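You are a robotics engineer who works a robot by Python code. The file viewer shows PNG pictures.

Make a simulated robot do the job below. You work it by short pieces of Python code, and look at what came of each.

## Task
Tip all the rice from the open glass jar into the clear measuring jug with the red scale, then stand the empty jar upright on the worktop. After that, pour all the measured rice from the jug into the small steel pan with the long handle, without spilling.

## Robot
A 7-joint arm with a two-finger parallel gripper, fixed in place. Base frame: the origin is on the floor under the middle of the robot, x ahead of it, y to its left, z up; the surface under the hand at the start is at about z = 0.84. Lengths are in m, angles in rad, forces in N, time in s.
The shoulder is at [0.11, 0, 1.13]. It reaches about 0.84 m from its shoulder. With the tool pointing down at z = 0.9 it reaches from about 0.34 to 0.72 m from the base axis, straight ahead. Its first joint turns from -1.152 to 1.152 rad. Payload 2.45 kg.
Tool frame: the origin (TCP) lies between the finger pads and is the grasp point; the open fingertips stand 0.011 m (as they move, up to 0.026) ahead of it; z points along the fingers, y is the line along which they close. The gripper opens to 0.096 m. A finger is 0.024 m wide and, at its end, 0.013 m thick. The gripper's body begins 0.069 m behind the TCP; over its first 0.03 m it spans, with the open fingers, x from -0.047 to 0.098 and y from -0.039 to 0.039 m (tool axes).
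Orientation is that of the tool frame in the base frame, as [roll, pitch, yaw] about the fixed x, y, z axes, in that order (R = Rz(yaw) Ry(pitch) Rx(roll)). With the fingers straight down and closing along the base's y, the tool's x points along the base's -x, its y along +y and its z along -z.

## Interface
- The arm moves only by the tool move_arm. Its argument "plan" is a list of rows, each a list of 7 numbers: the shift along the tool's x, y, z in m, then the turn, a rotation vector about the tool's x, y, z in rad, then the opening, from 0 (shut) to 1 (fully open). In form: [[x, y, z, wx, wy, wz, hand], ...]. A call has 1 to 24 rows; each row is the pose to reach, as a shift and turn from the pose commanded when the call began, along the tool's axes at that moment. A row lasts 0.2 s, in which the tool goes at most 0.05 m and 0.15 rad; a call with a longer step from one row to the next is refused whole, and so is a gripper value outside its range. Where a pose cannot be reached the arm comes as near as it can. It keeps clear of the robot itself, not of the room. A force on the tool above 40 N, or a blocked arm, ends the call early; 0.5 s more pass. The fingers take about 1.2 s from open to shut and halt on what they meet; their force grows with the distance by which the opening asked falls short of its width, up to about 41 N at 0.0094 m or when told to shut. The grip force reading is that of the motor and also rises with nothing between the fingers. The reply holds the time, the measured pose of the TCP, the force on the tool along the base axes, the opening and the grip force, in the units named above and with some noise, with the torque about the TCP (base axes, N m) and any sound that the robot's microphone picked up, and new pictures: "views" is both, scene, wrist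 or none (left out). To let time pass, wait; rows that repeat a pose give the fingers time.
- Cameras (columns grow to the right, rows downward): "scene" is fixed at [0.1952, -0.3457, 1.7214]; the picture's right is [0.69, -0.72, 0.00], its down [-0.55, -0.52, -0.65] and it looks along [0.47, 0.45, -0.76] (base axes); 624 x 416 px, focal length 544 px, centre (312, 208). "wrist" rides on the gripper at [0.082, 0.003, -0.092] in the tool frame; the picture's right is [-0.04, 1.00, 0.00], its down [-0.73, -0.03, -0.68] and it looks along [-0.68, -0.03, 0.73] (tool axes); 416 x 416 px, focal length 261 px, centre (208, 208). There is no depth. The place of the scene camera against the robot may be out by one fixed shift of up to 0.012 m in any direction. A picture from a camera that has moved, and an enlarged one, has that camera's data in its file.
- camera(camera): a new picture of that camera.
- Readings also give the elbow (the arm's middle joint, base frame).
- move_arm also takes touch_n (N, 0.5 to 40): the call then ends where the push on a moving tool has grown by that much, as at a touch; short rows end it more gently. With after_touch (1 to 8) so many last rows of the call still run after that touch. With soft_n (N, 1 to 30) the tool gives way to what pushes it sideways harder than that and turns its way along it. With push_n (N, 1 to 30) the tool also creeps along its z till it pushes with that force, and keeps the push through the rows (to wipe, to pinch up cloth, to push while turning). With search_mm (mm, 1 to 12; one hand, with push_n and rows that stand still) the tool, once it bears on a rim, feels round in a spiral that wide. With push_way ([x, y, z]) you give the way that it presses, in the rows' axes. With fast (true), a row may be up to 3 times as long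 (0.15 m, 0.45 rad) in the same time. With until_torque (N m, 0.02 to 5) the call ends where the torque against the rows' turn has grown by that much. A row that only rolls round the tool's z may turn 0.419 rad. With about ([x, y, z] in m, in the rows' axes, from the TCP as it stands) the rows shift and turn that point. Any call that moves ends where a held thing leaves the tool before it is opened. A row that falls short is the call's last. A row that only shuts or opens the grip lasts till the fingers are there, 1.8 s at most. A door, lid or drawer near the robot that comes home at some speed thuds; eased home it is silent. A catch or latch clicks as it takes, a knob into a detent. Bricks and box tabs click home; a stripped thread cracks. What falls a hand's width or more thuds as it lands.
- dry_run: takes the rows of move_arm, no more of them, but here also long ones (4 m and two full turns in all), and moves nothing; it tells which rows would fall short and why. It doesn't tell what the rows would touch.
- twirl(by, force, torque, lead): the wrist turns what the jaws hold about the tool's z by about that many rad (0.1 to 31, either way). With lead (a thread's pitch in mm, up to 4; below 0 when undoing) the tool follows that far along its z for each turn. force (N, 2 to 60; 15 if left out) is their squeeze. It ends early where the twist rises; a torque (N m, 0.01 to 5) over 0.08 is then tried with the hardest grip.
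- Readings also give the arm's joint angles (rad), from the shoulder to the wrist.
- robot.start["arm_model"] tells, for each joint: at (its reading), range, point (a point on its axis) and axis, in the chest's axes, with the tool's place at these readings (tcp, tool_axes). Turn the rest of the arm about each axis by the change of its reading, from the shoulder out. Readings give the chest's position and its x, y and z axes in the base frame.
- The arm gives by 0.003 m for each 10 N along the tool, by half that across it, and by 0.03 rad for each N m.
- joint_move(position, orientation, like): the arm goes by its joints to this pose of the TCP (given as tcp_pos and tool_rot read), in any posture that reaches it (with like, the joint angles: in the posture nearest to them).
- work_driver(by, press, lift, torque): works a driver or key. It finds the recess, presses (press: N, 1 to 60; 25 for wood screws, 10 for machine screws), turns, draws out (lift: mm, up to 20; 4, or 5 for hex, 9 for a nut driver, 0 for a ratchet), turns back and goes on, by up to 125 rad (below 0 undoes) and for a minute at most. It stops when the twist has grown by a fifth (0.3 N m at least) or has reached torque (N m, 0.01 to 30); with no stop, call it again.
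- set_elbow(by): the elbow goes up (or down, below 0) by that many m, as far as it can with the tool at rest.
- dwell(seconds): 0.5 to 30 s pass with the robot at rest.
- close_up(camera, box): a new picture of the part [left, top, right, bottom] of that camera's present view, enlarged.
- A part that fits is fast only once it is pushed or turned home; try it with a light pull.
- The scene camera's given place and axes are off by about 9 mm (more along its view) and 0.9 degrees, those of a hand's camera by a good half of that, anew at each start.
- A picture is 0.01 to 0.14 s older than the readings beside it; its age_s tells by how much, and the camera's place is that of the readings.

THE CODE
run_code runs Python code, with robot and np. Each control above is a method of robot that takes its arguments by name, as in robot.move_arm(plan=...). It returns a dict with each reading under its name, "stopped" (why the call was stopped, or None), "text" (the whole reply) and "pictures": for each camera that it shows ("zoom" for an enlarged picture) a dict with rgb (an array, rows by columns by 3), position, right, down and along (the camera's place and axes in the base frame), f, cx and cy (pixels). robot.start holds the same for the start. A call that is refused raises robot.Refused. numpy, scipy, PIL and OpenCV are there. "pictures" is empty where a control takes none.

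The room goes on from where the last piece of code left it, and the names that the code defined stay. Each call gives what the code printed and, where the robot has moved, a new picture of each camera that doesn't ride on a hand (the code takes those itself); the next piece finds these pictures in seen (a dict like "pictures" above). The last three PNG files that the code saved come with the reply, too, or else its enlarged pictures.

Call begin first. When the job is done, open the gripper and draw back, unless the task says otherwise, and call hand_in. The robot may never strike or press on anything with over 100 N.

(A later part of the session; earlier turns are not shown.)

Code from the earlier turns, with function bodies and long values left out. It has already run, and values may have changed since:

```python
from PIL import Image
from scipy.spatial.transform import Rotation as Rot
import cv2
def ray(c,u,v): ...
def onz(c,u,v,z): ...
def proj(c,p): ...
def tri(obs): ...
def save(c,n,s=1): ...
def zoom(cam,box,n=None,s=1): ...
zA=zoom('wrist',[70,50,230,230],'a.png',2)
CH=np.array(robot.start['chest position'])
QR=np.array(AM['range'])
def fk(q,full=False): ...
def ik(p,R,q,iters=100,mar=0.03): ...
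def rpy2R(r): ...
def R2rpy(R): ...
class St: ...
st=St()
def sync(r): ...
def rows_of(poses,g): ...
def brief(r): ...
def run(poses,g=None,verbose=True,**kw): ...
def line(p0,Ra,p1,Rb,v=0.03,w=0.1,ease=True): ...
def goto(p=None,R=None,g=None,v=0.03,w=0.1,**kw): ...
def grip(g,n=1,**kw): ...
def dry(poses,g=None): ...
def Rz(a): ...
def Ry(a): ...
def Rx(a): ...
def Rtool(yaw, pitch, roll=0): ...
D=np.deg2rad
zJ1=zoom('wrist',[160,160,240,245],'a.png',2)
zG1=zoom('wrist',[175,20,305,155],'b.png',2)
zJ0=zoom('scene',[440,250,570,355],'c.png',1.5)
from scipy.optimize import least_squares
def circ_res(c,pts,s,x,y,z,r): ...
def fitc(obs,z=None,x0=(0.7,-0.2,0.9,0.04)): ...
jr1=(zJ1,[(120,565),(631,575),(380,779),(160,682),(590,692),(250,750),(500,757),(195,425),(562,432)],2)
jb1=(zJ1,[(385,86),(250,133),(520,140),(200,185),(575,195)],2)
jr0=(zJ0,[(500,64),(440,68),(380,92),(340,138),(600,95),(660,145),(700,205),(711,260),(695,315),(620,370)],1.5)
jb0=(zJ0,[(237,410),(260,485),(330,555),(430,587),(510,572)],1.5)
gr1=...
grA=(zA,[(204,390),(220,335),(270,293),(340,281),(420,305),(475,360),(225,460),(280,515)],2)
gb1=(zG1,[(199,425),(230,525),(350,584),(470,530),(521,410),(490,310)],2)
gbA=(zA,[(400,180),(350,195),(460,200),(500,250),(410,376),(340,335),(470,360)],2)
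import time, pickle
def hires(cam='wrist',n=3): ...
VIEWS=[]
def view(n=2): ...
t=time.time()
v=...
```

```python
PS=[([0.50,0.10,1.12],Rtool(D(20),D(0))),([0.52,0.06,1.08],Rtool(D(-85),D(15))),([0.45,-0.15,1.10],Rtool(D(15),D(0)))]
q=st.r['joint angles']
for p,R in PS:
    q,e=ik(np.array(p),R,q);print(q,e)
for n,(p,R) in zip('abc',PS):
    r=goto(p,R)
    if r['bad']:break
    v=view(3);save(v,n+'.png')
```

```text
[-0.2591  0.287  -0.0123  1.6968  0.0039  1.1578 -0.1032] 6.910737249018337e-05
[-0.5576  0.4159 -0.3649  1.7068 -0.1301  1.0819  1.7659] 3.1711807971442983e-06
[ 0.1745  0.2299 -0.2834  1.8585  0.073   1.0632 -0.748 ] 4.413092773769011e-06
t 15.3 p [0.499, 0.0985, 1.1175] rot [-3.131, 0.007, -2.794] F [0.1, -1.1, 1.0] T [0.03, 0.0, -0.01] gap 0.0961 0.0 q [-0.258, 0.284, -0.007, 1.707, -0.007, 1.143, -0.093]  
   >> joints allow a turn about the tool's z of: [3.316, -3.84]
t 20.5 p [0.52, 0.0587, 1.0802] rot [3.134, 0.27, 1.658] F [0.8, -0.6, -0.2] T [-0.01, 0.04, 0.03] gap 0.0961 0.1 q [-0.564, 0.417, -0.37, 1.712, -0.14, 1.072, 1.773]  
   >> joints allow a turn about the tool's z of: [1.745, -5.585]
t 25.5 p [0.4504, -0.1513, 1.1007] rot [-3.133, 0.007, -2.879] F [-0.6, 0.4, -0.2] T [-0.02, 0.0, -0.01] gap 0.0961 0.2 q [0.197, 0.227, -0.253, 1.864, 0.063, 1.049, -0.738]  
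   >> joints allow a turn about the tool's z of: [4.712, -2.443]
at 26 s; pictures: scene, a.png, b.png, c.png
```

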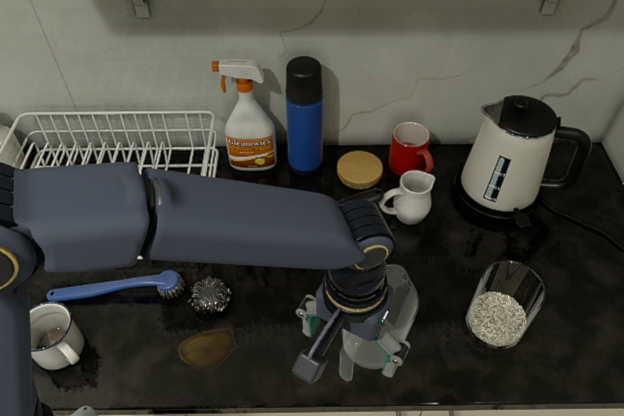

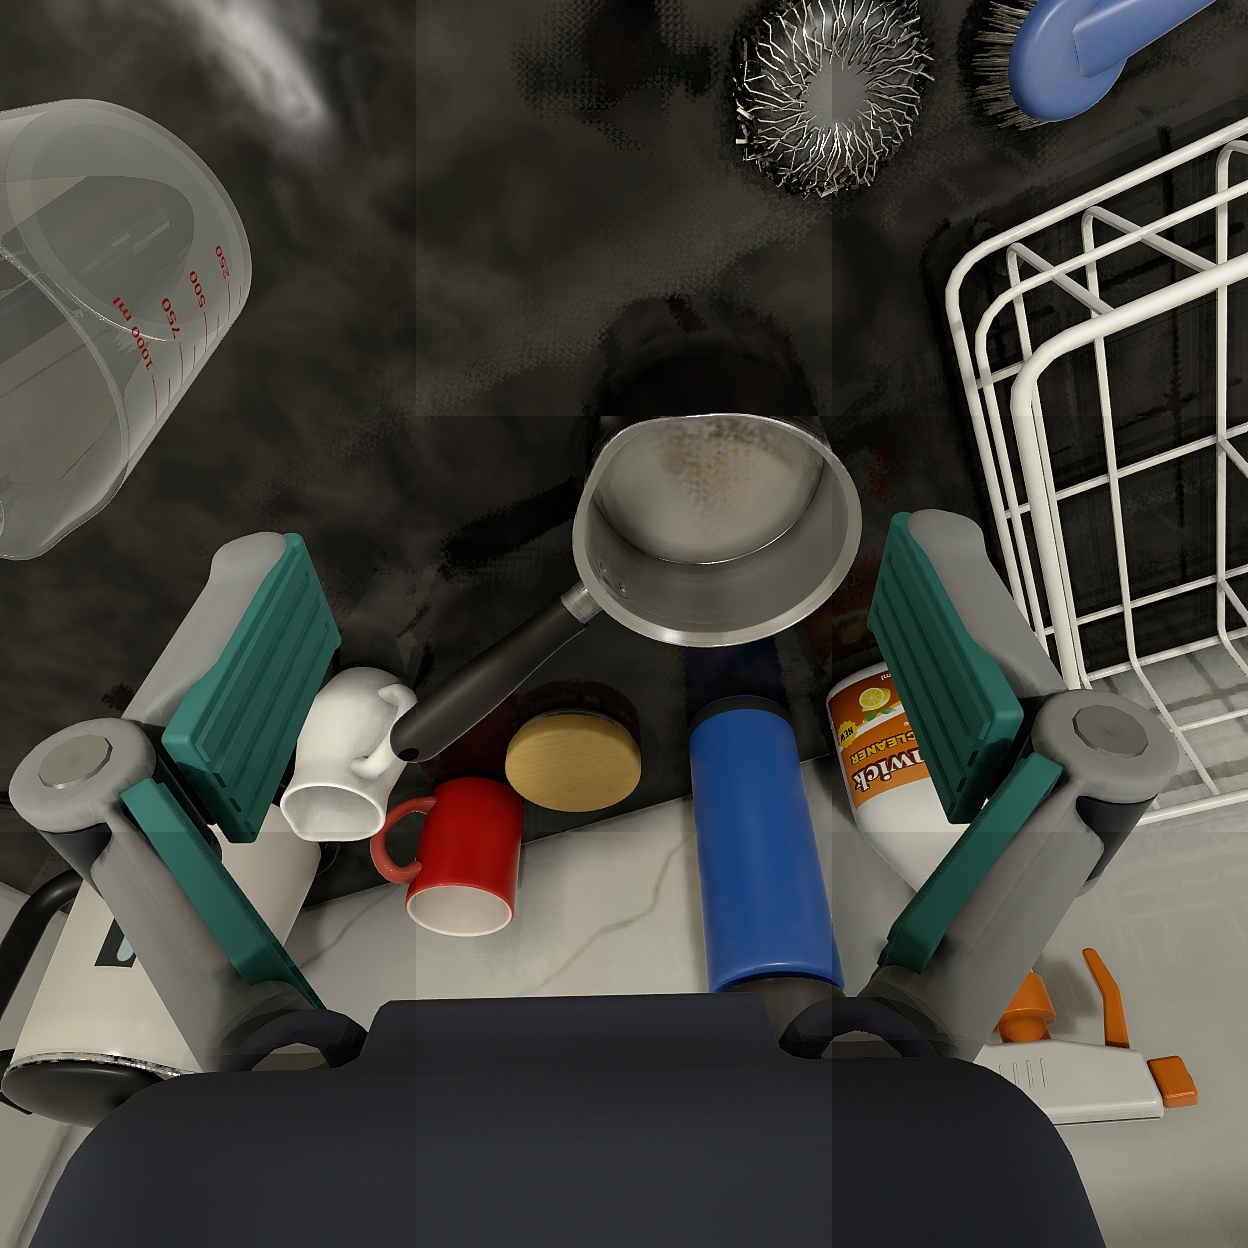

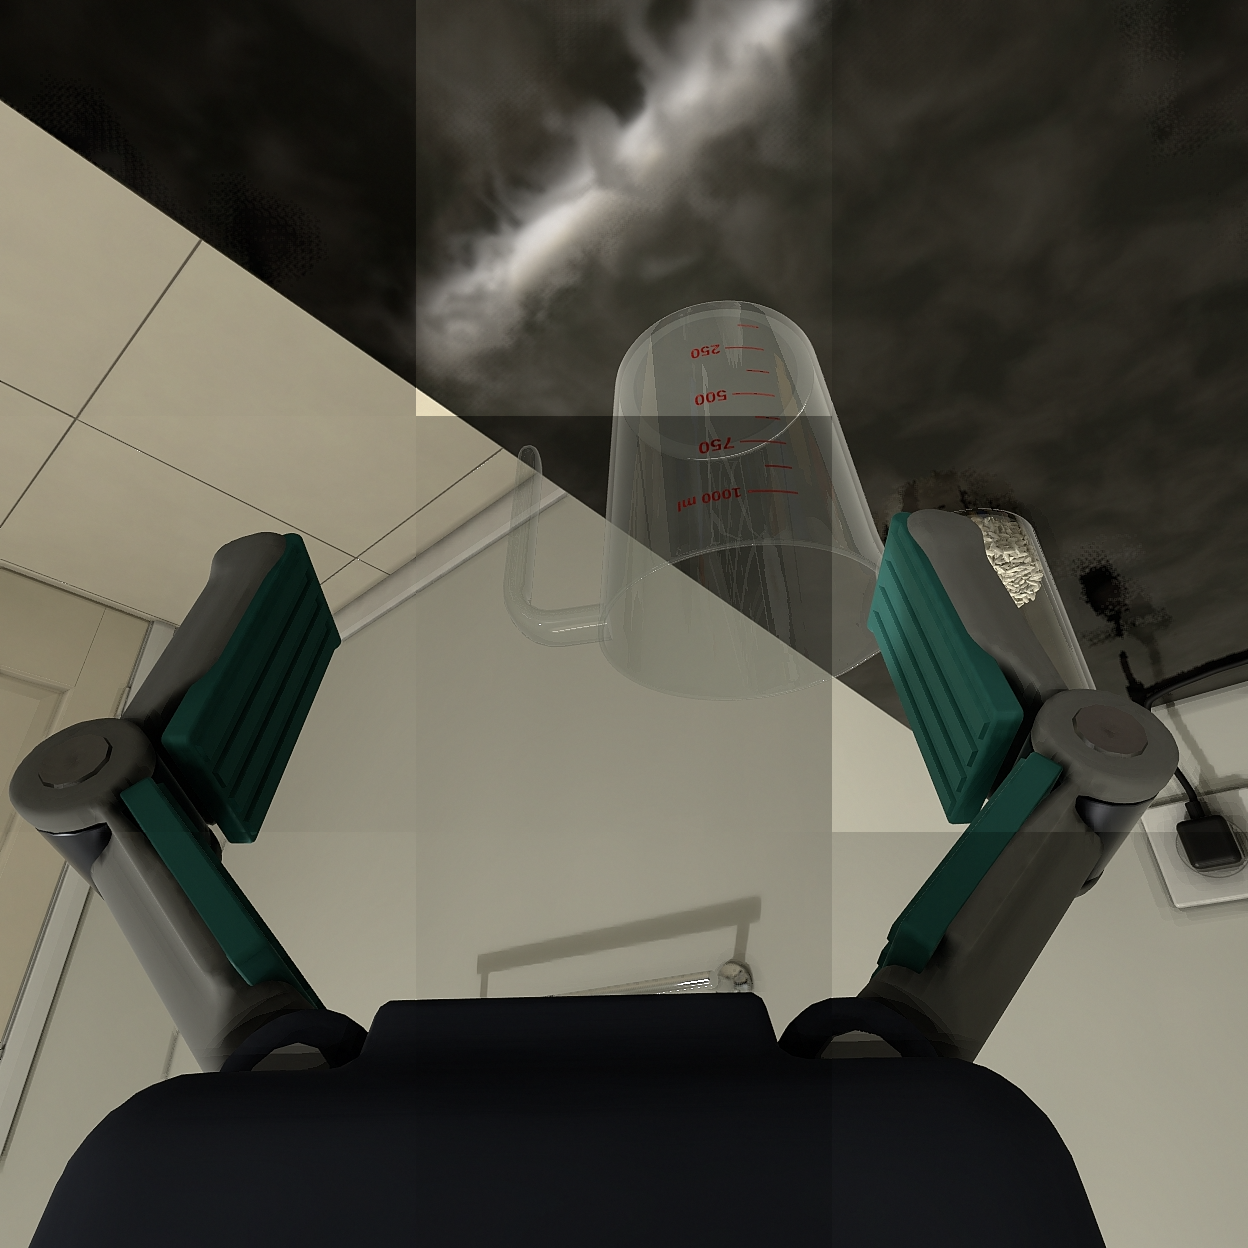

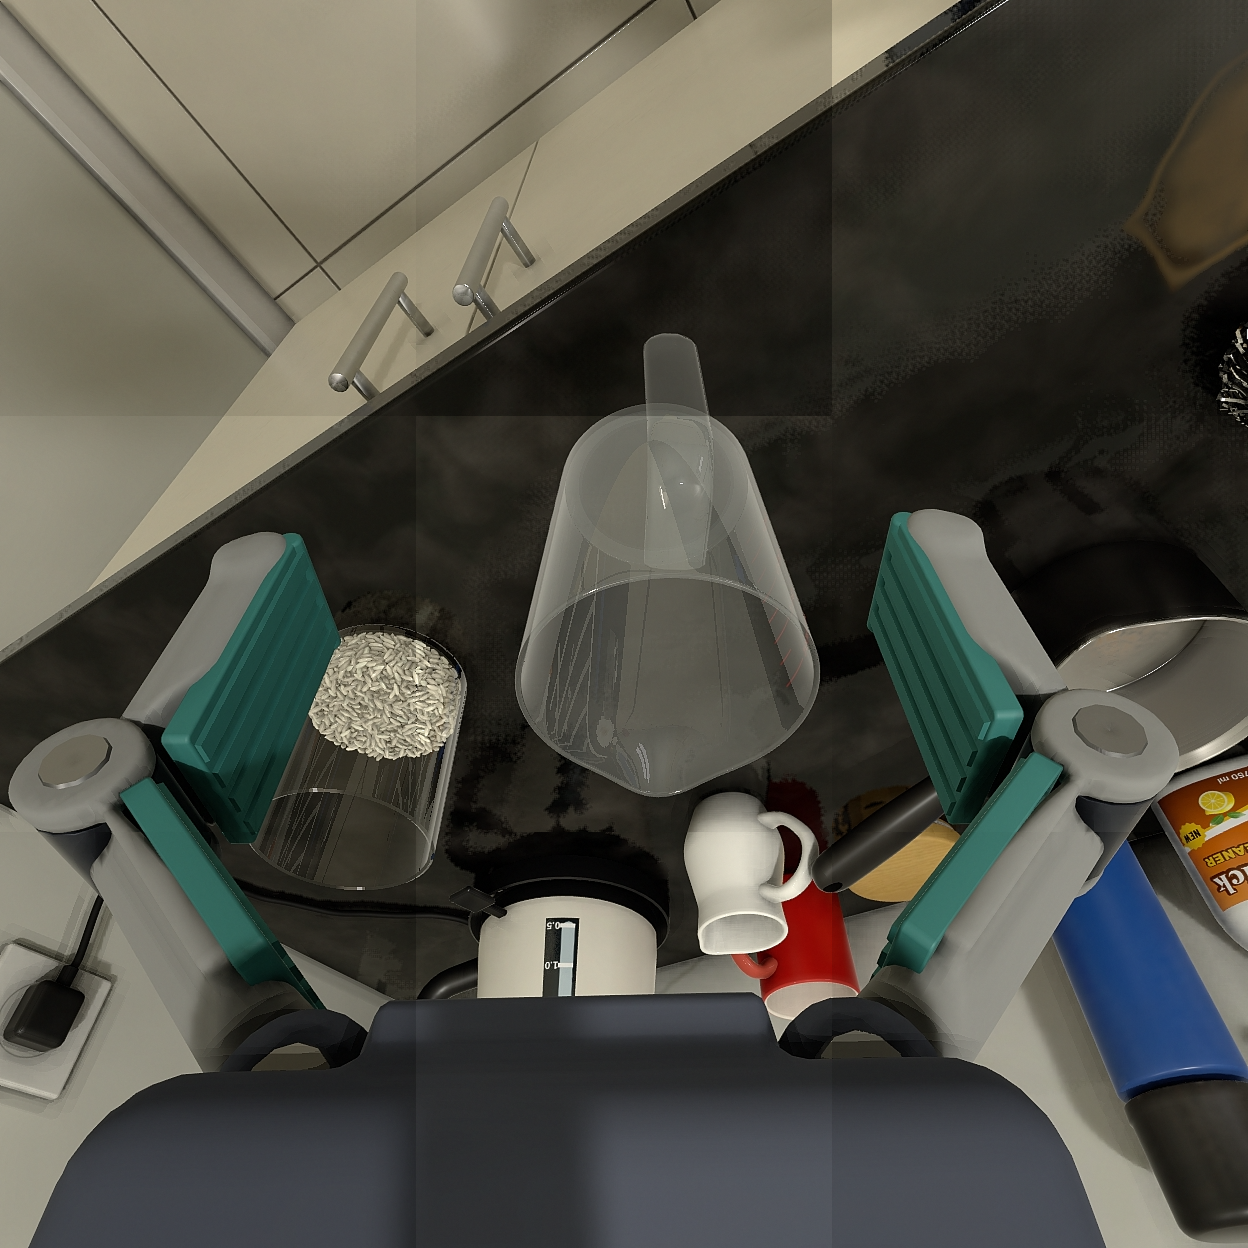

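```python
V=VIEWS
PTS={
'corner':[(0,202,537),(1,32,338),(2,257,489),(3,414,598)],
'g1':[(0,556,494),(1,718,519),(2,1041,396),(3,912,431),(6,547,918)],
'g2':[(0,579,489),(1,750,518),(2,1098,376),(3,948,416),(6,576,919)],
'g3':[(0,587,574),(1,726,648),(2,1110,587)],
'g4':[(0,608,567),(1,756,646),(2,1165,573)],
'hole':[(0,708,353),(1,1048,473),(3,1166,93),(4,408,753),(6,831,886)],
's1':[(2,452,632),(3,555,679),(6,7,942)],
's3':[(2,558,760),(3,644,763),(6,52,1098)],
}
CIR={
'jar_rim':([(1,[(510,410),(600,355),(701,410),(680,448),(605,472),(540,455)]),(2,[(517,260),(545,336),(660,385),(770,346),(831,235)]),(3,[(443,465),(535,416),(628,472),(600,513),(540,528),(470,507)]),(6,[(315,788),(434,848),(360,888),(290,873)])],(0.785,-0.25,0.95,0.05)),
'jar_base':([(1,[(600,173),(545,190),(660,188)]),(3,[(540,248),(490,262),(590,263)]),(6,[(380,624),(440,641)])],(0.785,-0.25,0.835,0.05)),
'jug_rim':([(6,[(516,675),(550,610),(665,573),(780,605),(820,675),(790,735),(545,735)]),(5,[(600,630),(650,570),(745,542),(840,555),(740,699),(650,682)]),(0,[(393,205),(478,110),(565,195),(420,268)]),(3,[(430,234),(330,212),(260,160)]),(1,[(911,250),(980,130),(1100,42),(1200,14)])],(0.59,-0.108,0.985,0.06)),
'jug_base':([(6,[(657,403),(600,421),(715,421)]),(5,[(728,301),(660,322),(790,321),(720,459),(790,425)]),(4,[(80,99),(180,140),(240,220),(180,340)])],(0.59,-0.108,0.84,0.048)),
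'pan_rim':([(4,[(862,520),(830,590),(705,645),(610,608),(574,540),(820,445)]),(0,[(790,193),(752,140)])],(0.63,0.17,0.91,0.07)),
}
Rc_t=V[0]['tR'].T@np.array([V[0]['right'],V[0]['down'],V[0]['along']]).T
def corr(c,h):
    Rc=np.array([c['right'],c['down'],c['along']]).T
    u,_,vt=np.linalg.svd(Rc);Rc=u@vt
    d=dict(c);d['position']=np.array(c['position'])+Rc@h[:3];R=Rc@Rot.from_rotvec(h[3:6]).as_matrix()
    d['right'],d['down'],d['along']=R.T
    if len(h)>6:d['f']=c['f']*(1+h[6])
    return d
def circ_px(c,pts,a):
    th=np.linspace(0,2*np.pi,721);P=np.c_[a[0]+a[3]*np.cos(th),a[1]+a[3]*np.sin(th),np.full_like(th,a[2])]
    U=proj(c,P);out=[]
    for p in pts:
        i=np.argmin(((U[:-1]-p)**2).sum(1));t=U[i+1]-U[i-1 if i>0 else -2];t/=np.linalg.norm(t)
        d=np.array(p)-U[i];out.append(t[0]*d[1]-t[1]*d[0])
    return out
pn=list(PTS);cn=list(CIR)
x0=np.r_[np.zeros(7),np.zeros(6*len(V)),np.concatenate([tri([(V[i],u,v) for i,u,v in PTS[k]])[0] for k in pn]),np.concatenate([CIR[k][1] for k in cn])]
def unpack(x):
    h=x[:7];e=x[7:7+6*len(V)].reshape(-1,6);o=7+6*len(V)
    return h,e,x[o:o+3*len(pn)].reshape(-1,3),x[o+3*len(pn):].reshape(-1,4)
def res(x):
    h,e,P,C=unpack(x);cs=[corr(corr(v,h),e[i]) for i,v in enumerate(V)];r=[]
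    for k,p in zip(pn,P):
        for i,u,v in PTS[k]: r+=list(proj(cs[i],p)[0]-[u+.5,v+.5])
    for k,a in zip(cn,C):
        for i,pts in CIR[k][0]: r+=circ_px(cs[i],np.array(pts)+.5,a)
    return np.r_[r,h[:3]/0.004,h[3:6]/0.008,h[6]/0.003,(e[:,:3]/0.0004).ravel(),(e[:,3:]/0.001).ravel()]
s=least_squares(res,x0,loss='soft_l1',f_scale=1.5,x_scale=0.001)
h,e,P,C=unpack(s.x);print('h',h,'rms',np.sqrt(np.mean(s.fun**2)))
print(dict(zip(pn,P)));print(dict(zip(cn,C)));print(np.round(s.fun,1))
```

```text
h [ 0.0016 -0.0019 -0.0054  0.0069  0.0101 -0.0004 -0.0001] rms 1.284939380424165
{'corner': array([ 0.9197, -0.5887,  0.8392]), 'g1': array([ 0.9662, -0.0928,  0.8895]), 'g2': array([ 0.9614, -0.0671,  0.8901]), 'g3': array([ 0.9778, -0.0888,  1.0002]), 'g4': array([ 0.9746, -0.0662,  0.9991]), 'hole': array([0.7907, 0.0692, 0.9356]), 's1': array([ 1.0186, -0.4833,  0.929 ]), 's3': array([ 1.0841, -0.4283,  1.0104])}
{'jar_rim': array([ 0.7641, -0.2328,  0.9625,  0.0499]), 'jar_base': array([ 0.7656, -0.2324,  0.8414,  0.0507]), 'jug_rim': array([ 0.5847, -0.0989,  0.9831,  0.0595]), 'jug_base': array([ 0.5853, -0.0991,  0.8384,  0.0495]), 'pan_rim': array([0.6204, 0.1894, 0.9051, 0.0685])}
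[-1.8 -1.7  0.3 -0.3 -0.   0.8  0.7 -0.   1.6  2.1  0.7 -1.   0.4 -0.6 -0.   6.5 -1.2 -1.4 -1.1 -0.5 -0.2  1.1 -0.1  0.3 -0.1  0.2  2.1 -0.9  0.4
 -0.1  0.8 -0.4 -0.5  0.3  0.1 -0.5 -1.1  1.   0.3 -0.4 -0.2  0.5  1.  -0.8 -0.2  1.1  1.  -0.1  0.4 -0.4 -1.2  2.2  0.1 -0.6  1.1 -0.3 -0.7 -0.3
  0.4 -1.   0.1  1.   0.  -2.9  0.1 -1.6 -0.3 -0.7  0.6  2.   0.9 -2.5  2.   0.2 -2.3  0.7 -1.6 -0.4 -1.1 -1.1  1.  -0.1 -0.6 -1.2  0.7  0.6  0.2
 -0.5 -0.7 -0.4  2.3  0.4  3.3  0.3 -0.4  0.8  0.2 -3.6 -0.9  0.5  1.  -4.1  0.6 -5.   0.8 -1.2  0.1 -0.   0.4  3.  -0.7  0.3 -6.1 -1.   1.3  0.5
 -0.1 -0.9  0.9  0.1 -0.4  1.8 -0.5 -0.4 -0.1  0.5 -0.2  2.4 -1.5  0.7 -2.5  1.6 -0.8  0.6 -0.9  0.4 -0.5 -1.3  0.9  1.3 -0.  -0.  -0.2 -1.1 -0.2
 -0.4 -2.1 -0.3  0.2  0.1  0.2  0.1  0.2  0.4  0.5  0.2 -0.1  0.   0.5 -0.2 -0.   1.5  0.2  1.3 -0.6  0.1  0.8  0.7 -0.4 -0.9 -0.5 -0.1 -0.3 -0.1
  1.4 -0.1  0.4 -0.1 -0.3 -0.  -0.  -0.1  0.2 -0.5]
at 26 s; pictures: none, as the robot has not moved
```

```python
H=h.copy();CV=[corr(corr(v,H),e[i]) for i,v in enumerate(V)]
PW=dict(zip(pn,P));CW=dict(zip(cn,C))
def T(*o): 
    p,r=tri([(CV[i],u,v) for i,u,v in o]);return p,np.round(r,4)
print('spout',T((6,655,795),(1,1005,349),(0,515,294),(3,588,192)))
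print('handle end',T((6,669,337),(5,529,447),(0,408,64)))
print('pan handle root',T((4,580,605),(0,767,197)))
print('creamer rim',T((4,335,812),(6,742,932),(3,1105,280)))
print('kettle knob',T((1,753,760),(2,1240,765)))
print('kettle switch',T((1,645,503),(2,915,417),(3,832,469),(6,468,898)))
SH=hires('scene',3);save(SH,'a.png')
sp=T((6,655,795),(1,1005,349),(0,515,294),(3,588,192))[0];print(np.rad2deg(np.arctan2(*(sp[:2]-CW['jug_rim'][:2])[::-1])))
im=Image.fromarray(V[5]['rgb']).crop((470,400,700,700)).resize((920,1200),Image.LANCZOS)
a=np.array(im).astype(float);Image.fromarray(np.clip((a-90)*3+90,0,255).astype(np.uint8)).save('b.png')
```

```text
spout (array([ 0.6515, -0.087 ,  0.9866]), array([0.0012, 0.0029, 0.0034, 0.0013]))
handle end (array([ 0.4913, -0.1183,  0.8647]), array([0.0021, 0.001 , 0.002 ]))
pan handle root (array([0.6757, 0.1348, 0.9067]), array([0.0021, 0.0021]))
creamer rim (array([0.8635, 0.0329, 0.9359]), array([0.0003, 0.0002, 0.0003]))
kettle knob (array([ 1.0637, -0.0379,  1.0685]), array([0.0001, 0.0001]))
kettle switch (array([ 0.9744, -0.1549,  0.8768]), array([0.001 , 0.0009, 0.0008, 0.002 ]))
10.12102809398594
at 26 s; pictures: a.png, b.png
```

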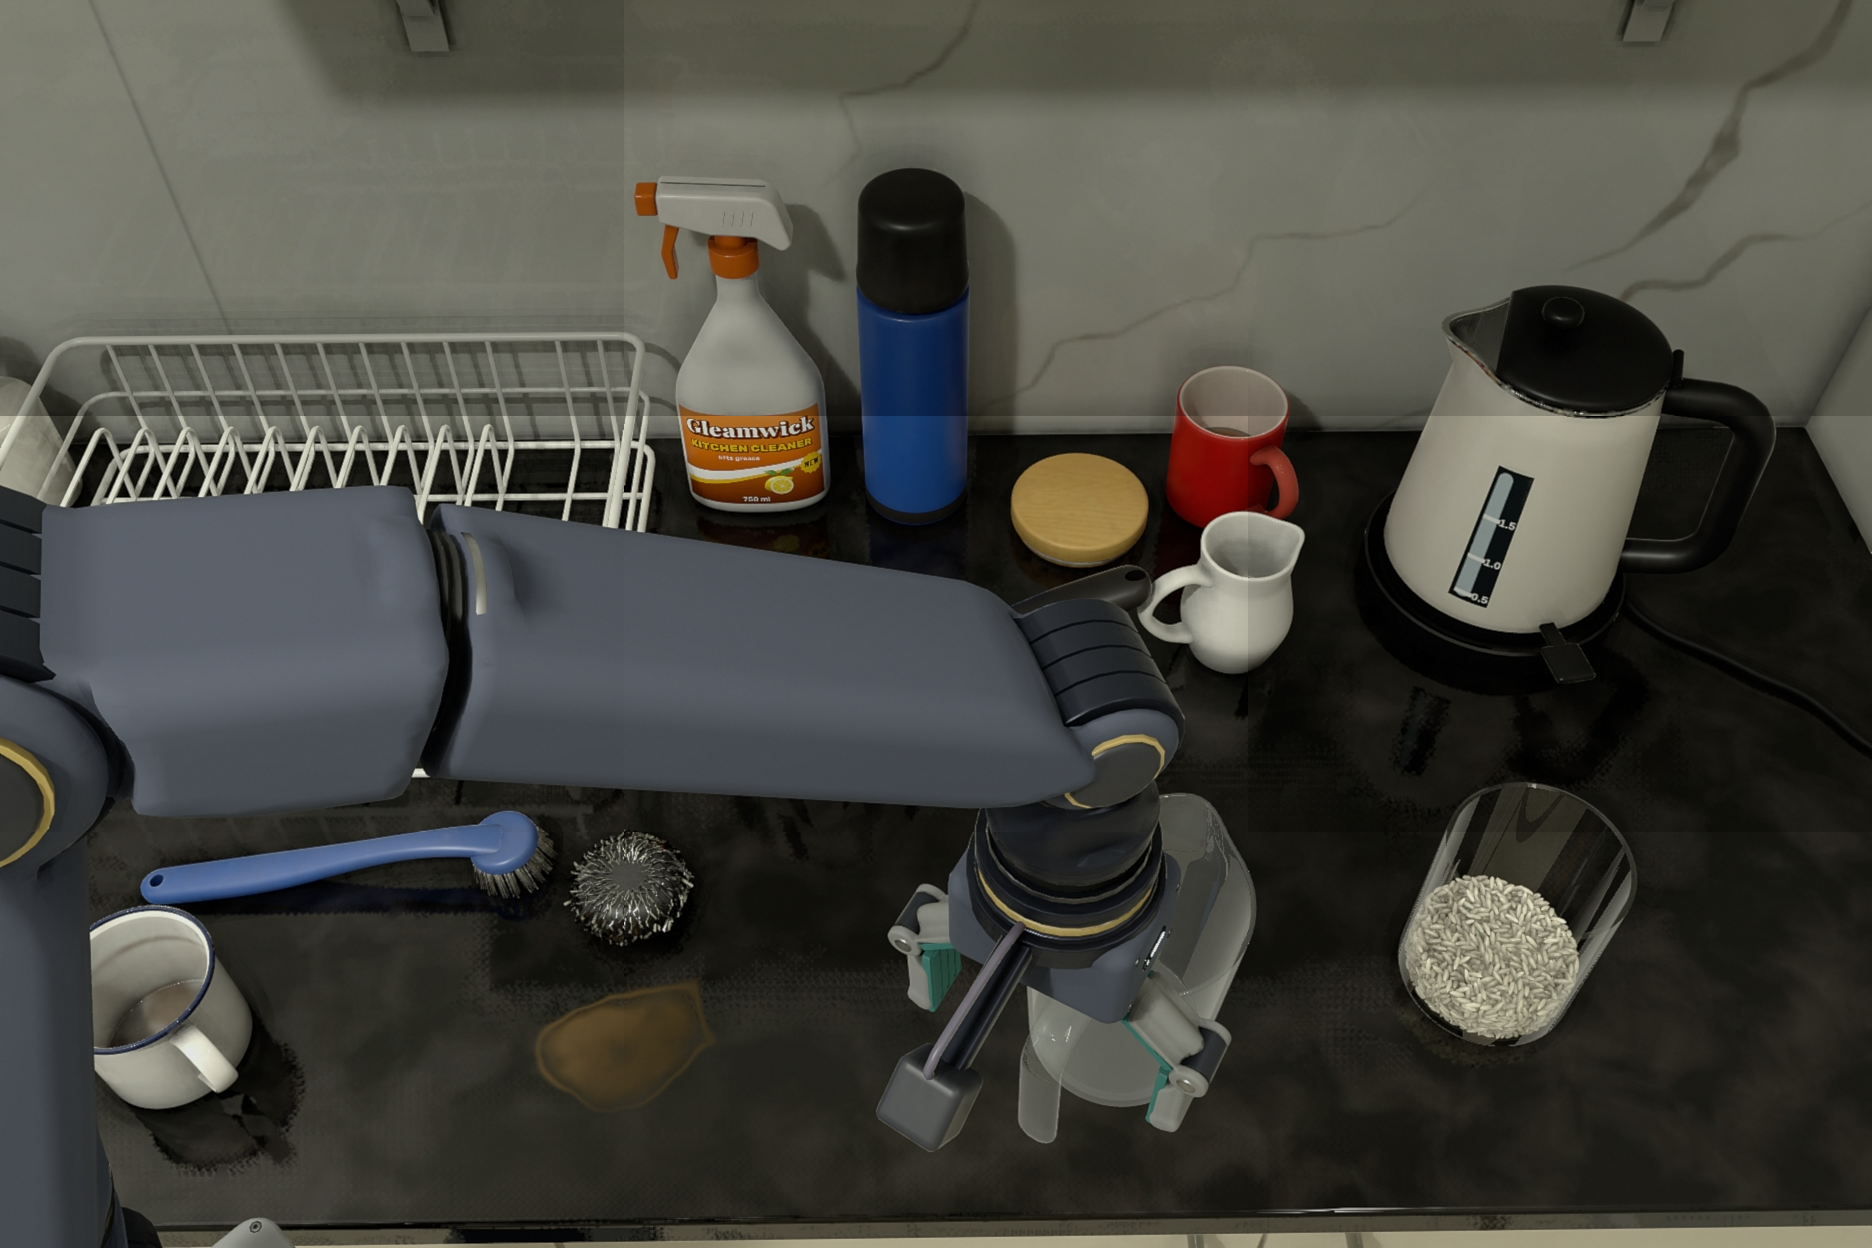

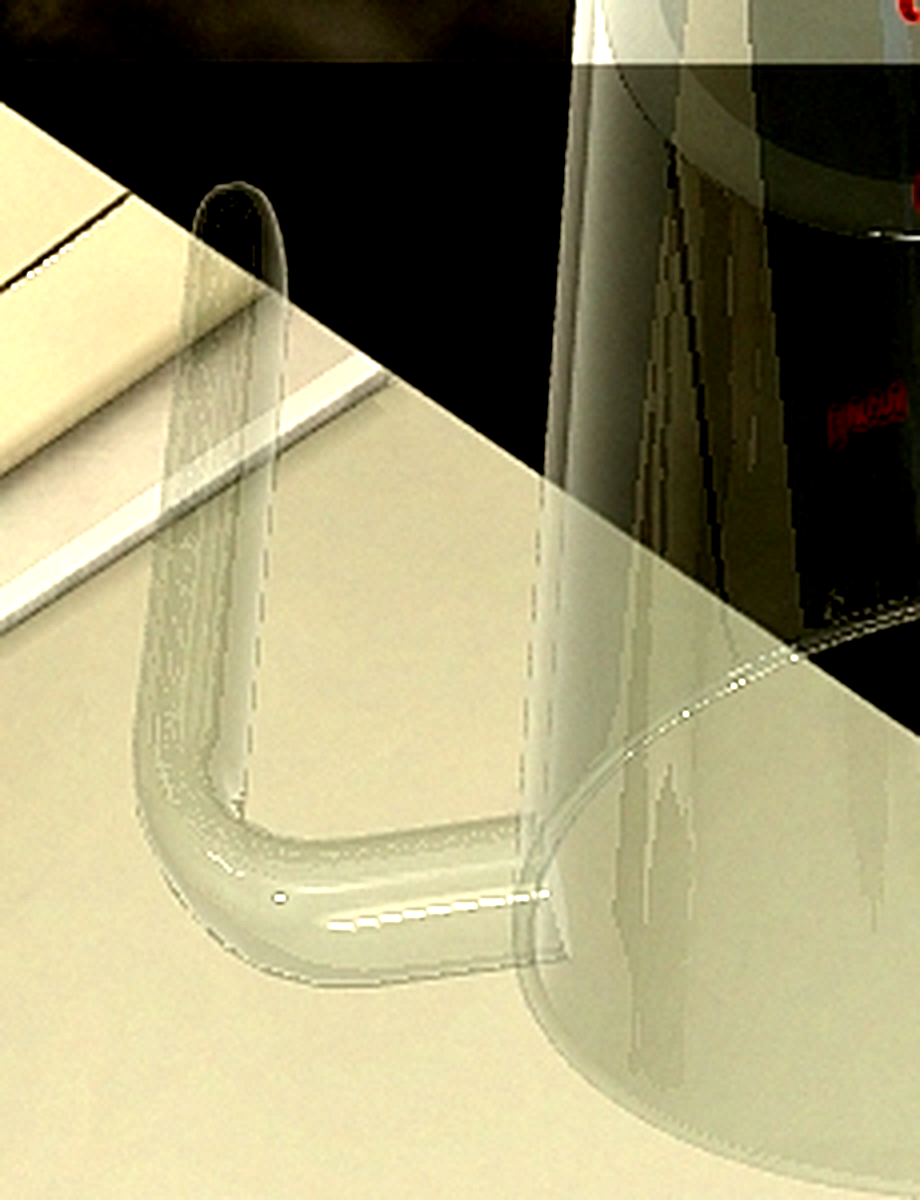

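```python
SP=[(PW['g1'],(1487,607)),(PW['g2'],(1449,592)),(PW['g3'],(1533,477)),(PW['g4'],(1499,467)),(PW['hole'],(1133,575)),(np.array([0.9744,-0.1549,0.8768]),(1567,662))]
def za(box,pts):
    s=(box[2]-box[0])/624
    return np.array(pts)*s
zS1=dict(SH);zS2=dict(SH)
# earlier enlarged pictures (2.496x about (445,320); 2.713x about (335,215))
def fromzoom(pts,cx,cy,k): return (np.array(pts)+.5-[312,208])/k*3+np.array([cx,cy])*3
jugS=fromzoom([(51,160),(75,205),(165,240),(230,205),(246,165),(70,105)],445,320,2.496)
panS=fromzoom([(43,220),(75,165),(145,141),(205,160),(239,210)],335,215,2.713)
jarS=np.array([(1535,783),(1637,885),(1600,810),(1475,800)])+.5
jarbS=np.array([(1398,960),(1430,1015),(1500,1046)])+.5
def rs(x):
    c=corr(SH,x);r=[]
    for p,u in SP:r+=list(proj(c,p)[0]-u-.5)
    r+=circ_px(c,jugS,CW['jug_rim'])+circ_px(c,panS,CW['pan_rim'])+circ_px(c,jarS,CW['jar_rim'])+circ_px(c,jarbS,CW['jar_base'])
    return np.r_[r,x[:3]/0.008,x[3:]/0.015]
s=least_squares(rs,np.zeros(6),x_scale=0.001,loss='soft_l1',f_scale=2);HS=s.x;print(HS,np.round(s.fun,1))
SC=corr(SH,HS)
JUG=np.array([0.585,-0.099]);JAR=np.array([0.7645,-0.2327]);PAN=np.array([0.6204,0.1894])
hd=np.array([0.4913,-0.1183])-JUG;print('handle az',np.rad2deg(np.arctan2(hd[1],hd[0])));hd/=np.linalg.norm(hd)
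nrm=np.array([-hd[1],hd[0],0])
def onplane(c,u,v,p0,n):
    o,d=ray(c,u,v);return o+d*((p0-o)@n)/(d@n)
for u,v in [(238,215),(215,500),(190,760),(220,860),(310,910),(540,885),(135,770),(320,988),(245,800)]:
    p=onplane(CV[5],470+u/4,400+v/4,np.r_[JUG,0],nrm);print((u,v),round((p[:2]-JUG)@hd,4),round(p[2],4))
for n,(u,v,z) in dict(rackFR=(205*3,252*3,0.85),rackTop=(200*3,226*3,0.95),rackBR=(640,340,0.95),scour=(630,885,0.865),brush=(505,840,0.87),thermos=(915,490,0.84),spray=(755,490,0.84),mug=(1225,490,0.84),mug2=(160,1040,0.84),brack=(430,50,1.25)).items(): print(n,onz(SC,u,v,z))
print(onplane(SC,430,50,np.array([1.108,0.074,0]),np.array([.723,.69,0])))
```

```text
[-0.0069 -0.0003  0.0152  0.0021 -0.0094 -0.0078] [-2.5  1.  -1.2 -0.8  1.2  0.1  0.3 -3.7  2.1  0.4  1.2  1.5  1.8 -0.8 -0.2 -1.8  0.8 -1.7  1.1 -0.1  1.7 -1.   1.8 -0.2 -0.2  0.9 -6.   0.6 -1.1
  0.5 -0.9 -0.   1.9  0.1 -0.6 -0.5]
handle az -168.36119007471214
(238, 215) 0.0952 0.8679
(215, 500) 0.096 0.9133
(190, 760) 0.0971 0.95
(220, 860) 0.0931 0.9636
(310, 910) 0.083 0.9711
(540, 885) 0.0582 0.9708
(135, 770) 0.1033 0.9506
(320, 988) 0.0816 0.9809
(245, 800) 0.0907 0.9561
rackFR [0.498  0.2545 0.85  ]
rackTop [0.4928 0.238  0.95  ]
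rackBR [0.7075 0.4664 0.95  ]
scour [0.4393 0.1622 0.865 ]
brush [0.4046 0.2389 0.87  ]
thermos [0.8152 0.295  0.84  ]
spray [0.7307 0.3817 0.84  ]
mug [0.9788 0.127  0.84  ]
mug2 [0.1915 0.2896 0.84  ]
brack [0.5798 0.419  1.25  ]
[0.6488 0.5551 1.1668]
at 26 s; pictures: none, as the robot has not moved
```

```python
NW=np.array([0.716,0.698]);NR=np.array([0.698,-0.716])
def sd_cyl(P,c,r,z1,z0=0.8):
    a=np.hypot(P[:,0]-c[0],P[:,1]-c[1])-r;b=np.maximum(P[:,2]-z1,z0-P[:,2])
    return np.where((a<0)&(b<0),np.maximum(a,b),np.hypot(np.maximum(a,0),np.maximum(b,0)))
def sd_cap(P,a,b,r):
    a=np.array(a);b=np.array(b);t=np.clip((P-a)@(b-a)/((b-a)@(b-a)),0,1);return np.linalg.norm(P-a-t[:,None]*(b-a),axis=1)-r
def sd_box(P,lo,hi):
    Q=np.c_[P[:,:2]@NR,P[:,:2]@NW,P[:,2]];d=np.maximum(np.array(lo)-Q,Q-np.array(hi))
    return np.linalg.norm(np.maximum(d,0),axis=1)+np.minimum(d.max(1),0)
OBS={
'counter':lambda P:sd_box(P,[-2,0.215,0],[2,2,0.84]),
'jug':lambda P:sd_cyl(P,JUG,0.061,0.985),
'spout':lambda P:sd_cap(P,[*(JUG-hd*0.055),0.972],[*(JUG-hd*0.04),0.93],0.016),
'jugh':lambda P:np.minimum(sd_cap(P,[*(JUG+hd*0.06),0.97],[*(JUG+hd*0.092),0.968],0.013),sd_cap(P,[*(JUG+hd*0.095),0.87],[*(JUG+hd*0.095),0.96],0.013)),
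'jar':lambda P:sd_cyl(P,JAR,0.05,0.963),
'pan':lambda P:sd_cyl(P,PAN,0.07,0.906),
'panh':lambda P:sd_cap(P,[0.676,0.135,0.907],[0.795,0.065,0.934],0.013),
'creamer':lambda P:sd_cyl(P,[0.855,0.04],0.055,0.94),
'kettle':lambda P:sd_cyl(P,[1.06,-0.04],0.13,1.07),
'thermos':lambda P:sd_cyl(P,[0.815,0.295],0.04,1.12),
'spray':lambda P:sd_cyl(P,[0.73,0.38],0.06,1.11),
'rack':lambda P:sd_box(P,[-0.4,0.50,0.8],[0.18,0.85,0.965]),
'scour':lambda P:sd_cyl(P,[0.439,0.162],0.037,0.895),
'brush':lambda P:sd_cap(P,[0.405,0.239,0.865],[0.27,0.35,0.86],0.025),
'mug2':lambda P:sd_cyl(P,[0.19,0.29],0.07,0.93),
'shelf':lambda P:sd_box(P,[-0.1,0.58,1.2],[1.1,0.9,1.4]),
}
def gsph(gap):
    S=[]
    for z in (-0.084,-0.11,-0.135):
        for x in (-0.032,0,0.032):
            for y in (-0.03,0,0.03):S.append([x,y,z,0.016])
    for z in (-0.16,-0.19,-0.2166):S.append([0,0,z,0.047])
    for y in (-0.008,0.014):
        for x,z in ((0.075,-0.105),(0.093,-0.087),(0.103,-0.105),(0.088,-0.118)):S.append([x,y,z,0.014])
    S+= [[0.07,0,-0.135,0.014],[0.055,0,-0.155,0.014]]
    nb=len(S)
    tip=0.011+0.015*np.sqrt(max(0,1-(gap/0.096)**2))
    for sg in (-1,1):
        for x in (-0.005,0.005):
            for dz in (0.007,0.02,0.033):S.append([x,sg*(gap/2+0.007),tip-dz,0.0075])
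        S.append([0,sg*(gap/2+0.018),tip-0.05,0.016]);S.append([0,sg*(gap/4+0.025),-0.052,0.016])
    return np.array(S),nb
def clear(p,R,q=None,gap=0.01,skip=(),extra=None,fing=True):
    S,nb=gsph(gap)
    if not fing:S=S[:nb]
    P=S[:,:3]@R.T+p;r=S[:,3]
    if q is not None:
        _,_,pts,_=fk(q,True)
        A=[pts[5]+(pts[4]-pts[5])*t for t in (0.2,0.4,0.6,0.8,1,1.2)]+[pts[3]]
        P=np.vstack([P,A]);r=np.r_[r,0.045,0.048,0.05,0.055,0.06,0.06,0.065]
    if extra is not None:P=np.vstack([P,extra[:,:3]]);r=np.r_[r,extra[:,3]]
    d={k:(f(P)-r).min() for k,f in OBS.items() if k not in skip}
    k=min(d,key=d.get);return d[k],k
JZ=0.9625
def jar_grasp(beta,sg,depth):
    # in jar frame (origin rim centre), pinch on +x side. depth: of the fingertip's middle under the rim
    z=-(np.cos(beta)*np.array([0,0,1.])+np.sin(beta)*np.array([0,1.,0]));y=np.array([sg,0,0.]);x=np.cross(y,z)
    R=np.c_[x,y,z]
    L=depth/np.cos(beta)
    tip=np.array([0.047,0,0])+z*L; tip[1]=-0.5*L*np.sin(beta)
    return tip-0.026*z,R
def jar_pour(theta,psi,gam,s0=-0.015,h0=0.012):
    d=np.array([np.cos(psi),np.sin(psi),0]);ax=np.cross([0,0,1.],d)
    R=Rot.from_rotvec(ax*theta).as_matrix()@Rz(psi-gam)
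    td=np.rad2deg(theta)
    s=np.interp(td,[0,50,80,90,140],[-0.075,-0.06,s0-0.01,s0,s0]);hh=np.interp(td,[0,50,80,90,140],[0.04,0.035,h0+0.012,h0,h0])
    L=np.r_[JUG,0.984]+d*s+[0,0,hh]
    return L-R@np.array([0.05*np.cos(gam),0.05*np.sin(gam),0]),R
def marg(q):return np.minimum(q-QR[:,0],QR[:,1]-q)
qh=np.array(st.r['joint angles'])
G=[]
for beta in (-40,-30,-20,20,30,40):
  for sg in (1,-1):
    for phi in range(0,360,15):
        pg,Rg=jar_grasp(D(beta),sg,0.03);Rj=Rz(D(phi));p=np.r_[JAR,JZ]+Rj@pg;R=Rj@Rg
        if np.linalg.norm(p+[0,0,0.05]-0.2166*R[:,2]-CH)>0.615:continue
        q,er=ik(p,R,qh)
        if er<1e-3:G.append((beta,sg,phi,q));print(beta,sg,phi,q.round(2),clear(p,R,q,0.04,skip=('jar',)))
```

```text
-40 1 180 [ 0.1   1.34 -0.18  0.52 -0.55  1.23 -1.53] (np.float64(0.0386750408382168), 'jug')
-40 1 195 [ 0.12  1.16 -0.16  0.91 -0.65  0.87 -1.62] (np.float64(0.032450924696037595), 'jug')
-40 1 210 [ 0.17  1.07 -0.13  1.1  -0.72  0.6  -1.78] (np.float64(0.03938767332138533), 'jug')
-40 1 225 [ 0.28  1.02 -0.05  1.19 -0.76  0.4  -2.03] (np.float64(0.05217100291673016), 'jug')
-40 1 240 [ 0.48  1.03  0.19  1.19 -0.77  0.31 -2.39] (np.float64(0.057937961325563836), 'jug')
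-40 1 255 [ 0.72  1.13  0.56  1.1  -0.79  0.37 -2.86] (np.float64(0.07431886441330128), 'jug')
-40 -1 180 [-0.04  1.43 -0.88  0.52  0.19  1.2   1.42] (np.float64(0.0386750408382168), 'jug')
-40 -1 195 [-0.15  1.3  -0.89  0.91  0.26  0.81  1.11] (np.float64(0.006607371072133812), 'spout')
-40 -1 210 [-0.13  1.21 -0.81  1.1   0.35  0.54  0.74] (np.float64(-0.010534023634931848), 'jug')
-40 -1 225 [-0.01  1.12 -0.63  1.19  0.45  0.35  0.28] (np.float64(-0.004052754838928573), 'jug')
-40 -1 240 [ 0.19  1.05 -0.35  1.19  0.55  0.27 -0.22] (np.float64(0.01794003043820591), 'jug')
-40 -1 255 [ 0.39  1.07 -0.12  1.1   0.63  0.34 -0.67] (np.float64(0.05417319411669734), 'jug')
-40 -1 270 [ 0.5   1.16 -0.01  0.9   0.66  0.55 -0.98] (np.float64(0.08819334182893307), 'counter')
-30 1 195 [ 0.21  1.18 -0.07  0.77 -0.48  0.99 -1.83] (np.float64(0.04775493914400297), 'jug')
-30 1 210 [ 0.28  1.1  -0.    0.93 -0.51  0.78 -2.07] (np.float64(0.059872666937051025), 'jug')
-30 1 225 [ 0.39  1.08  0.11  0.99 -0.52  0.66 -2.36] (np.float64(0.07307813553691409), 'jug')
-30 1 240 [ 0.51  1.1   0.28  0.96 -0.51  0.62 -2.72] (np.float64(0.07875420235673083), 'jug')
-30 1 255 [ 0.71  1.25  0.76  0.84 -0.85  0.75 -2.97] (np.float64(0.08974353161595067), 'counter')
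-30 -1 195 [-0.01  1.27 -0.74  0.77  0.27  0.96  1.02] (np.float64(0.015070428563370783), 'spout')
-30 -1 210 [ 0.01  1.19 -0.66  0.93  0.32  0.76  0.68] (np.float64(-0.002040971940108622), 'jug')
-30 -1 225 [ 0.1   1.13 -0.54  0.99  0.38  0.64  0.3 ] (np.float64(0.0032469283034834307), 'jug')
-30 -1 240 [ 0.22  1.12 -0.4   0.96  0.44  0.6  -0.08] (np.float64(0.02268078239130513), 'jug')
-30 -1 255 [ 0.34  1.16 -0.26  0.84  0.49  0.68 -0.43] (np.float64(0.05686089164204573), 'jug')
-30 -1 270 [ 0.43  1.27 -0.16  0.59  0.5   0.86 -0.69] (np.float64(0.08974353161595067), 'counter')
-20 1 210 [ 0.34  1.21  0.08  0.64 -0.35  1.05 -2.28] (np.float64(0.07589777792215063), 'jug')
-20 1 225 [ 0.41  1.21  0.17  0.66 -0.36  0.98 -2.58] (np.float64(0.09065547254205472), 'jug')
-20 -1 210 [ 0.16  1.25 -0.56  0.65  0.33  1.04  0.64] (np.float64(0.02342207209122161), 'jug')
-20 -1 225 [ 0.22  1.24 -0.48  0.65  0.36  0.98  0.32] (np.float64(0.028934001784535437), 'jug')
20 1 90 [ 0.25  1.22 -0.21  0.63  0.36  0.98 -0.44] (np.float64(0.02524214301190386), 'jug')
20 1 105 [ 0.31  1.2  -0.13  0.66  0.37  1.01 -0.76] (np.float64(0.045227057652893796), 'jug')
20 1 120 [ 0.37  1.24 -0.06  0.59  0.37  1.12 -1.04] (np.float64(0.06477000885840739), 'jug')
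20 -1 120 [ 0.24  1.28 -0.57  0.59  0.89  1.21  1.97] (np.float64(0.06477000885840739), 'jug')
30 1 60 [ 0.07  1.21 -0.45  0.77  0.35  0.71  0.18] (np.float64(0.004888499773652197), 'jug')
30 1 75 [ 0.16  1.12 -0.29  0.93  0.42  0.61 -0.23] (np.float64(-0.0034757110863511548), 'jug')
30 1 90 [ 0.27  1.08 -0.14  0.99  0.48  0.62 -0.63] (np.float64(0.007247102442403815), 'jug')
30 1 105 [ 0.37  1.09 -0.03  0.96  0.52  0.73 -0.97] (np.float64(0.04007317898565377), 'jug')
30 1 120 [ 0.45  1.14  0.02  0.85  0.52  0.91 -1.24] (np.float64(0.05741058179805239), 'jug')
30 1 135 [ 0.49  1.26  0.06  0.59  0.49  1.16 -1.44] (np.float64(0.06032796329709235), 'jug')
30 -1 60 [ 0.32  1.19  0.25  0.77 -0.54  0.73 -2.59] (np.float64(0.07336587461112254), 'jug')
30 -1 75 [ 0.45  1.14  0.42  0.93 -0.56  0.63 -2.88] (np.float64(0.06169639843072838), 'jug')
30 -1 90 [ 0.76  1.34  1.14  0.99 -1.22  0.84 -2.97] (np.float64(0.048535739036636244), 'jug')
30 -1 120 [ 0.25  1.19 -0.49  0.85  1.05  1.05  1.73] (np.float64(0.05741058179805239), 'jug')
30 -1 135 [ 0.36  1.29 -0.44  0.59  0.98  1.26  1.59] (np.float64(0.06032796329709235), 'jug')
40 1 45 [-0.08  1.3  -0.72  0.79  0.35  0.61  0.6 ] (np.float64(0.018298317168265195), 'spout')
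40 1 60 [-0.02  1.15 -0.5   1.04  0.44  0.38  0.11] (np.float64(-0.0020586854802190514), 'jug')
40 1 75 [ 0.17  1.04 -0.2   1.16  0.54  0.28 -0.42] (np.float64(-0.013577720857427264), 'jug')
40 1 90 [ 0.38  1.02  0.05  1.2   0.64  0.32 -0.91] (np.float64(0.0032627457320693453), 'jug')
40 1 105 [ 0.49  1.05  0.14  1.14  0.7   0.51 -1.26] (np.float64(0.03764832478886676), 'jug')
40 1 120 [ 0.55  1.12  0.14  1.    0.69  0.77 -1.47] (np.float64(0.05259587198649682), 'jug')
40 1 135 [ 0.57  1.25  0.14  0.71  0.63  1.08 -1.6 ] (np.float64(0.059988565282623016), 'jug')
40 -1 45 [ 0.18  1.21  0.03  0.79 -0.69  0.66 -2.08] (np.float64(0.059238387726621655), 'jug')
40 -1 60 [ 0.28  1.1   0.14  1.04 -0.76  0.43 -2.27] (np.float64(0.05231633211507246), 'jug')
40 -1 75 [ 0.48  1.07  0.38  1.16 -0.83  0.32 -2.57] (np.float64(0.041025753438950006), 'jug')
40 -1 90 [ 0.73  1.15  0.75  1.2  -0.92  0.38 -2.96] (np.float64(0.032481440337961784), 'jug')
40 -1 120 [ 0.31  1.14 -0.38  1.    1.22  0.96  1.49] (np.float64(0.05259587198649682), 'jug')
40 -1 135 [ 0.41  1.27 -0.35  0.71  1.11  1.21  1.42] (np.float64(0.059988565282623016), 'jug')
at 26 s; pictures: none, as the robot has not moved
```

```python
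t=time.time();RES=[]
for beta in (-25,25):
  for sg in (1,-1):
    pg,Rg=jar_grasp(D(beta),sg,0.032)
    for gam in (135,157,180,203,225):
      for psi in range(0,360,20):
        ths=[0,30,60,80,100,120,135]
        ps=[jar_pour(D(th),D(psi),D(gam)) for th in ths];ps=[(p+R@pg,R@Rg) for p,R in ps]
        c0=min(clear(p,R,None,skip=('jar',))[0] for p,R in ps[-3:])
        if c0<0.004:continue
        phi=(psi-gam)%360;phi0=220 if beta<0 else 105
        dphi=(phi-phi0+180)%360-180
        Rj=Rz(D(phi0));q,er=ik(np.r_[JAR,JZ]+Rj@pg,Rj@Rg,qh)
        for k in (0.33,0.66):
            Rj=Rz(D(phi0+dphi*k));q,er=ik(np.r_[JAR*(1-k)+JUG*k,1.05]+Rj@pg,Rj@Rg,q,30)
        ok=True;cl=(1,'');mg=9;qs=[]
        for p,R in ps:
            q,er=ik(p,R,q,40)
            if er>1e-3:ok=False;break
            cl=min(cl,clear(p,R,q,skip=('jar',)));mg=min(mg,marg(q).min());qs.append(q)
        if ok:RES.append((beta,sg,gam,psi,dphi,cl,mg,qs));print(beta,sg,gam,psi,dphi,round(cl[0],3),cl[1],round(mg,2),qs[0].round(1),q.round(1))
print(time.time()-t)
```

```text
-25 1 135 260 -95 -0.02 shelf 0.03 [-0.3  0.9 -0.2  1.  -0.   1.6 -0.5] [ 1.   1.8  1.5  0.8  0.2  2.  -1.1]
-25 -1 135 60 65 0.005 panh 0.18 [ 0.8  0.6  0.1  1.7  0.5  0.6 -1.3] [-0.5  1.6 -0.7  0.8 -1.   1.8 -0.5]
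-25 -1 135 80 85 0.015 jug 0.34 [ 0.8  0.8  0.2  1.4  0.4  0.9 -1.5] [-0.8  1.5 -0.9  1.3 -1.   1.4 -0.1]
-25 -1 135 100 105 0.015 jug 0.03 [ 0.7  1.   0.2  0.9  0.3  1.3 -1.6] [-1.1  1.7 -1.2  1.7 -0.9  0.9  0.1]
-25 -1 135 260 -95 -0.02 shelf 0.03 [-0.6  1.1 -1.   1.   0.6  1.7  2.3] [1.  1.8 1.5 0.8 0.2 2.  2.1]
-25 -1 157 80 63 0.007 rack 0.13 [ 0.7  0.7  0.1  1.6  0.4  0.7 -1.2] [-1.   1.7 -1.2  1.5 -0.8  1.1  0.2]
-25 -1 157 100 83 0.015 jug 0.03 [ 0.7  0.9  0.2  1.2  0.3  1.  -1.4] [-1.1  1.6 -1.1  1.8 -1.3  1.   0.8]
-25 -1 157 120 103 0.015 jug 0.03 [ 0.6  1.2  0.2  0.6  0.3  1.4 -1.5] [-1.1  1.6 -1.   2.1  1.4 -1.1 -1.7]
-25 -1 180 80 40 0.006 scour 0.03 [ 0.6  0.6 -0.   1.8  0.5  0.5 -0.8] [-1.1  1.9 -1.3  1.6 -0.7  1.   0.6]
-25 -1 180 120 80 0.013 jug 0.1 [ 0.6  0.9  0.1  1.   0.3  1.  -1.2] [-0.6  1.3 -0.6  2.1  1.1 -1.9 -1.4]
-25 -1 180 140 100 0.008 jugh 0.03 [ 0.5  1.3  0.2  0.4  0.3  1.4 -1.4] [ 1.   1.5  0.7  2.2 -1.1 -2.  -2.9]
25 1 180 240 -45 0.006 jugh 0.03 [-0.6  0.8 -0.7  1.5  0.3  0.7  0.5] [ 1.1  1.3  0.5  1.9  1.7  1.8 -1.2]
25 1 180 260 -25 0.013 jug 0.09 [-0.6  0.6 -0.5  1.8  0.3  0.4  0.2] [ 1.   1.3  0.5  1.6  1.5  1.8 -0.8]
25 1 180 280 -5 0.013 jug 0.03 [-0.3  0.4 -0.2  2.1  0.3  0.3 -0.3] [ 0.9  1.4  0.4  1.2  1.4  2.  -0.4]
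25 1 180 300 15 0.013 jug 0.03 [ 0.2  0.3  0.2  2.3  0.6  0.3 -1.1] [0.8 1.8 1.1 0.6 0.8 2.  0.2]
25 1 203 220 -88 -0.027 shelf 0.03 [-0.4  1.2 -0.9  0.7  0.4  1.3  1.2] [ 0.8  1.1  0.2  2.1  2.2  2.  -1. ]
25 1 203 240 -68 0.004 shelf 0.16 [-0.6  1.  -0.8  1.2  0.3  0.9  0.9] [ 0.9  1.2  0.2  1.8  1.8  1.9 -0.7]
25 1 203 260 -48 0.015 jug 0.11 [-0.8  0.7 -0.7  1.6  0.3  0.6  0.6] [ 0.8  1.3  0.2  1.4  1.6  1.9 -0.4]
25 1 203 280 -28 0.015 jug 0.03 [-0.7  0.5 -0.6  2.   0.2  0.4  0.3] [0.8 1.4 0.4 1.  1.4 2.  0. ]
25 1 225 80 110 0.008 panh 0.03 [ 0.7  1.   0.3  0.9 -0.   1.6 -2.7] [-0.6  1.6 -1.   0.9 -0.6  2.  -1.8]
25 1 225 240 -90 -0.025 shelf 0.12 [-0.6  1.1 -0.9  1.   0.4  1.2  1.3] [ 0.7  1.1  0.1  1.7  1.8  1.9 -0.2]
25 1 225 260 -70 0.015 jug 0.05 [-0.8  0.9 -0.9  1.4  0.3  0.9  1. ] [0.7 1.3 0.1 1.3 1.6 2.  0.1]
25 1 225 280 -50 0.015 jug 0.03 [-0.9  0.7 -0.8  1.8  0.3  0.5  0.7] [0.8 1.6 0.5 0.7 1.2 2.  0.5]
25 -1 180 300 15 0.013 jug 0.03 [ 1.   1.7  2.   2.3 -1.7  1.6 -2.5] [ 0.9  2.   2.   0.6  0.1  1.9 -2.7]
25 -1 225 280 -50 0.015 jug 0.03 [ 0.6  1.3  1.6  1.8 -1.8  1.7 -1.3] [ 0.9  2.   2.1  0.7 -0.3  1.7 -2.1]
6.878208875656128
at 26 s; pictures: none, as the robot has not moved
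```

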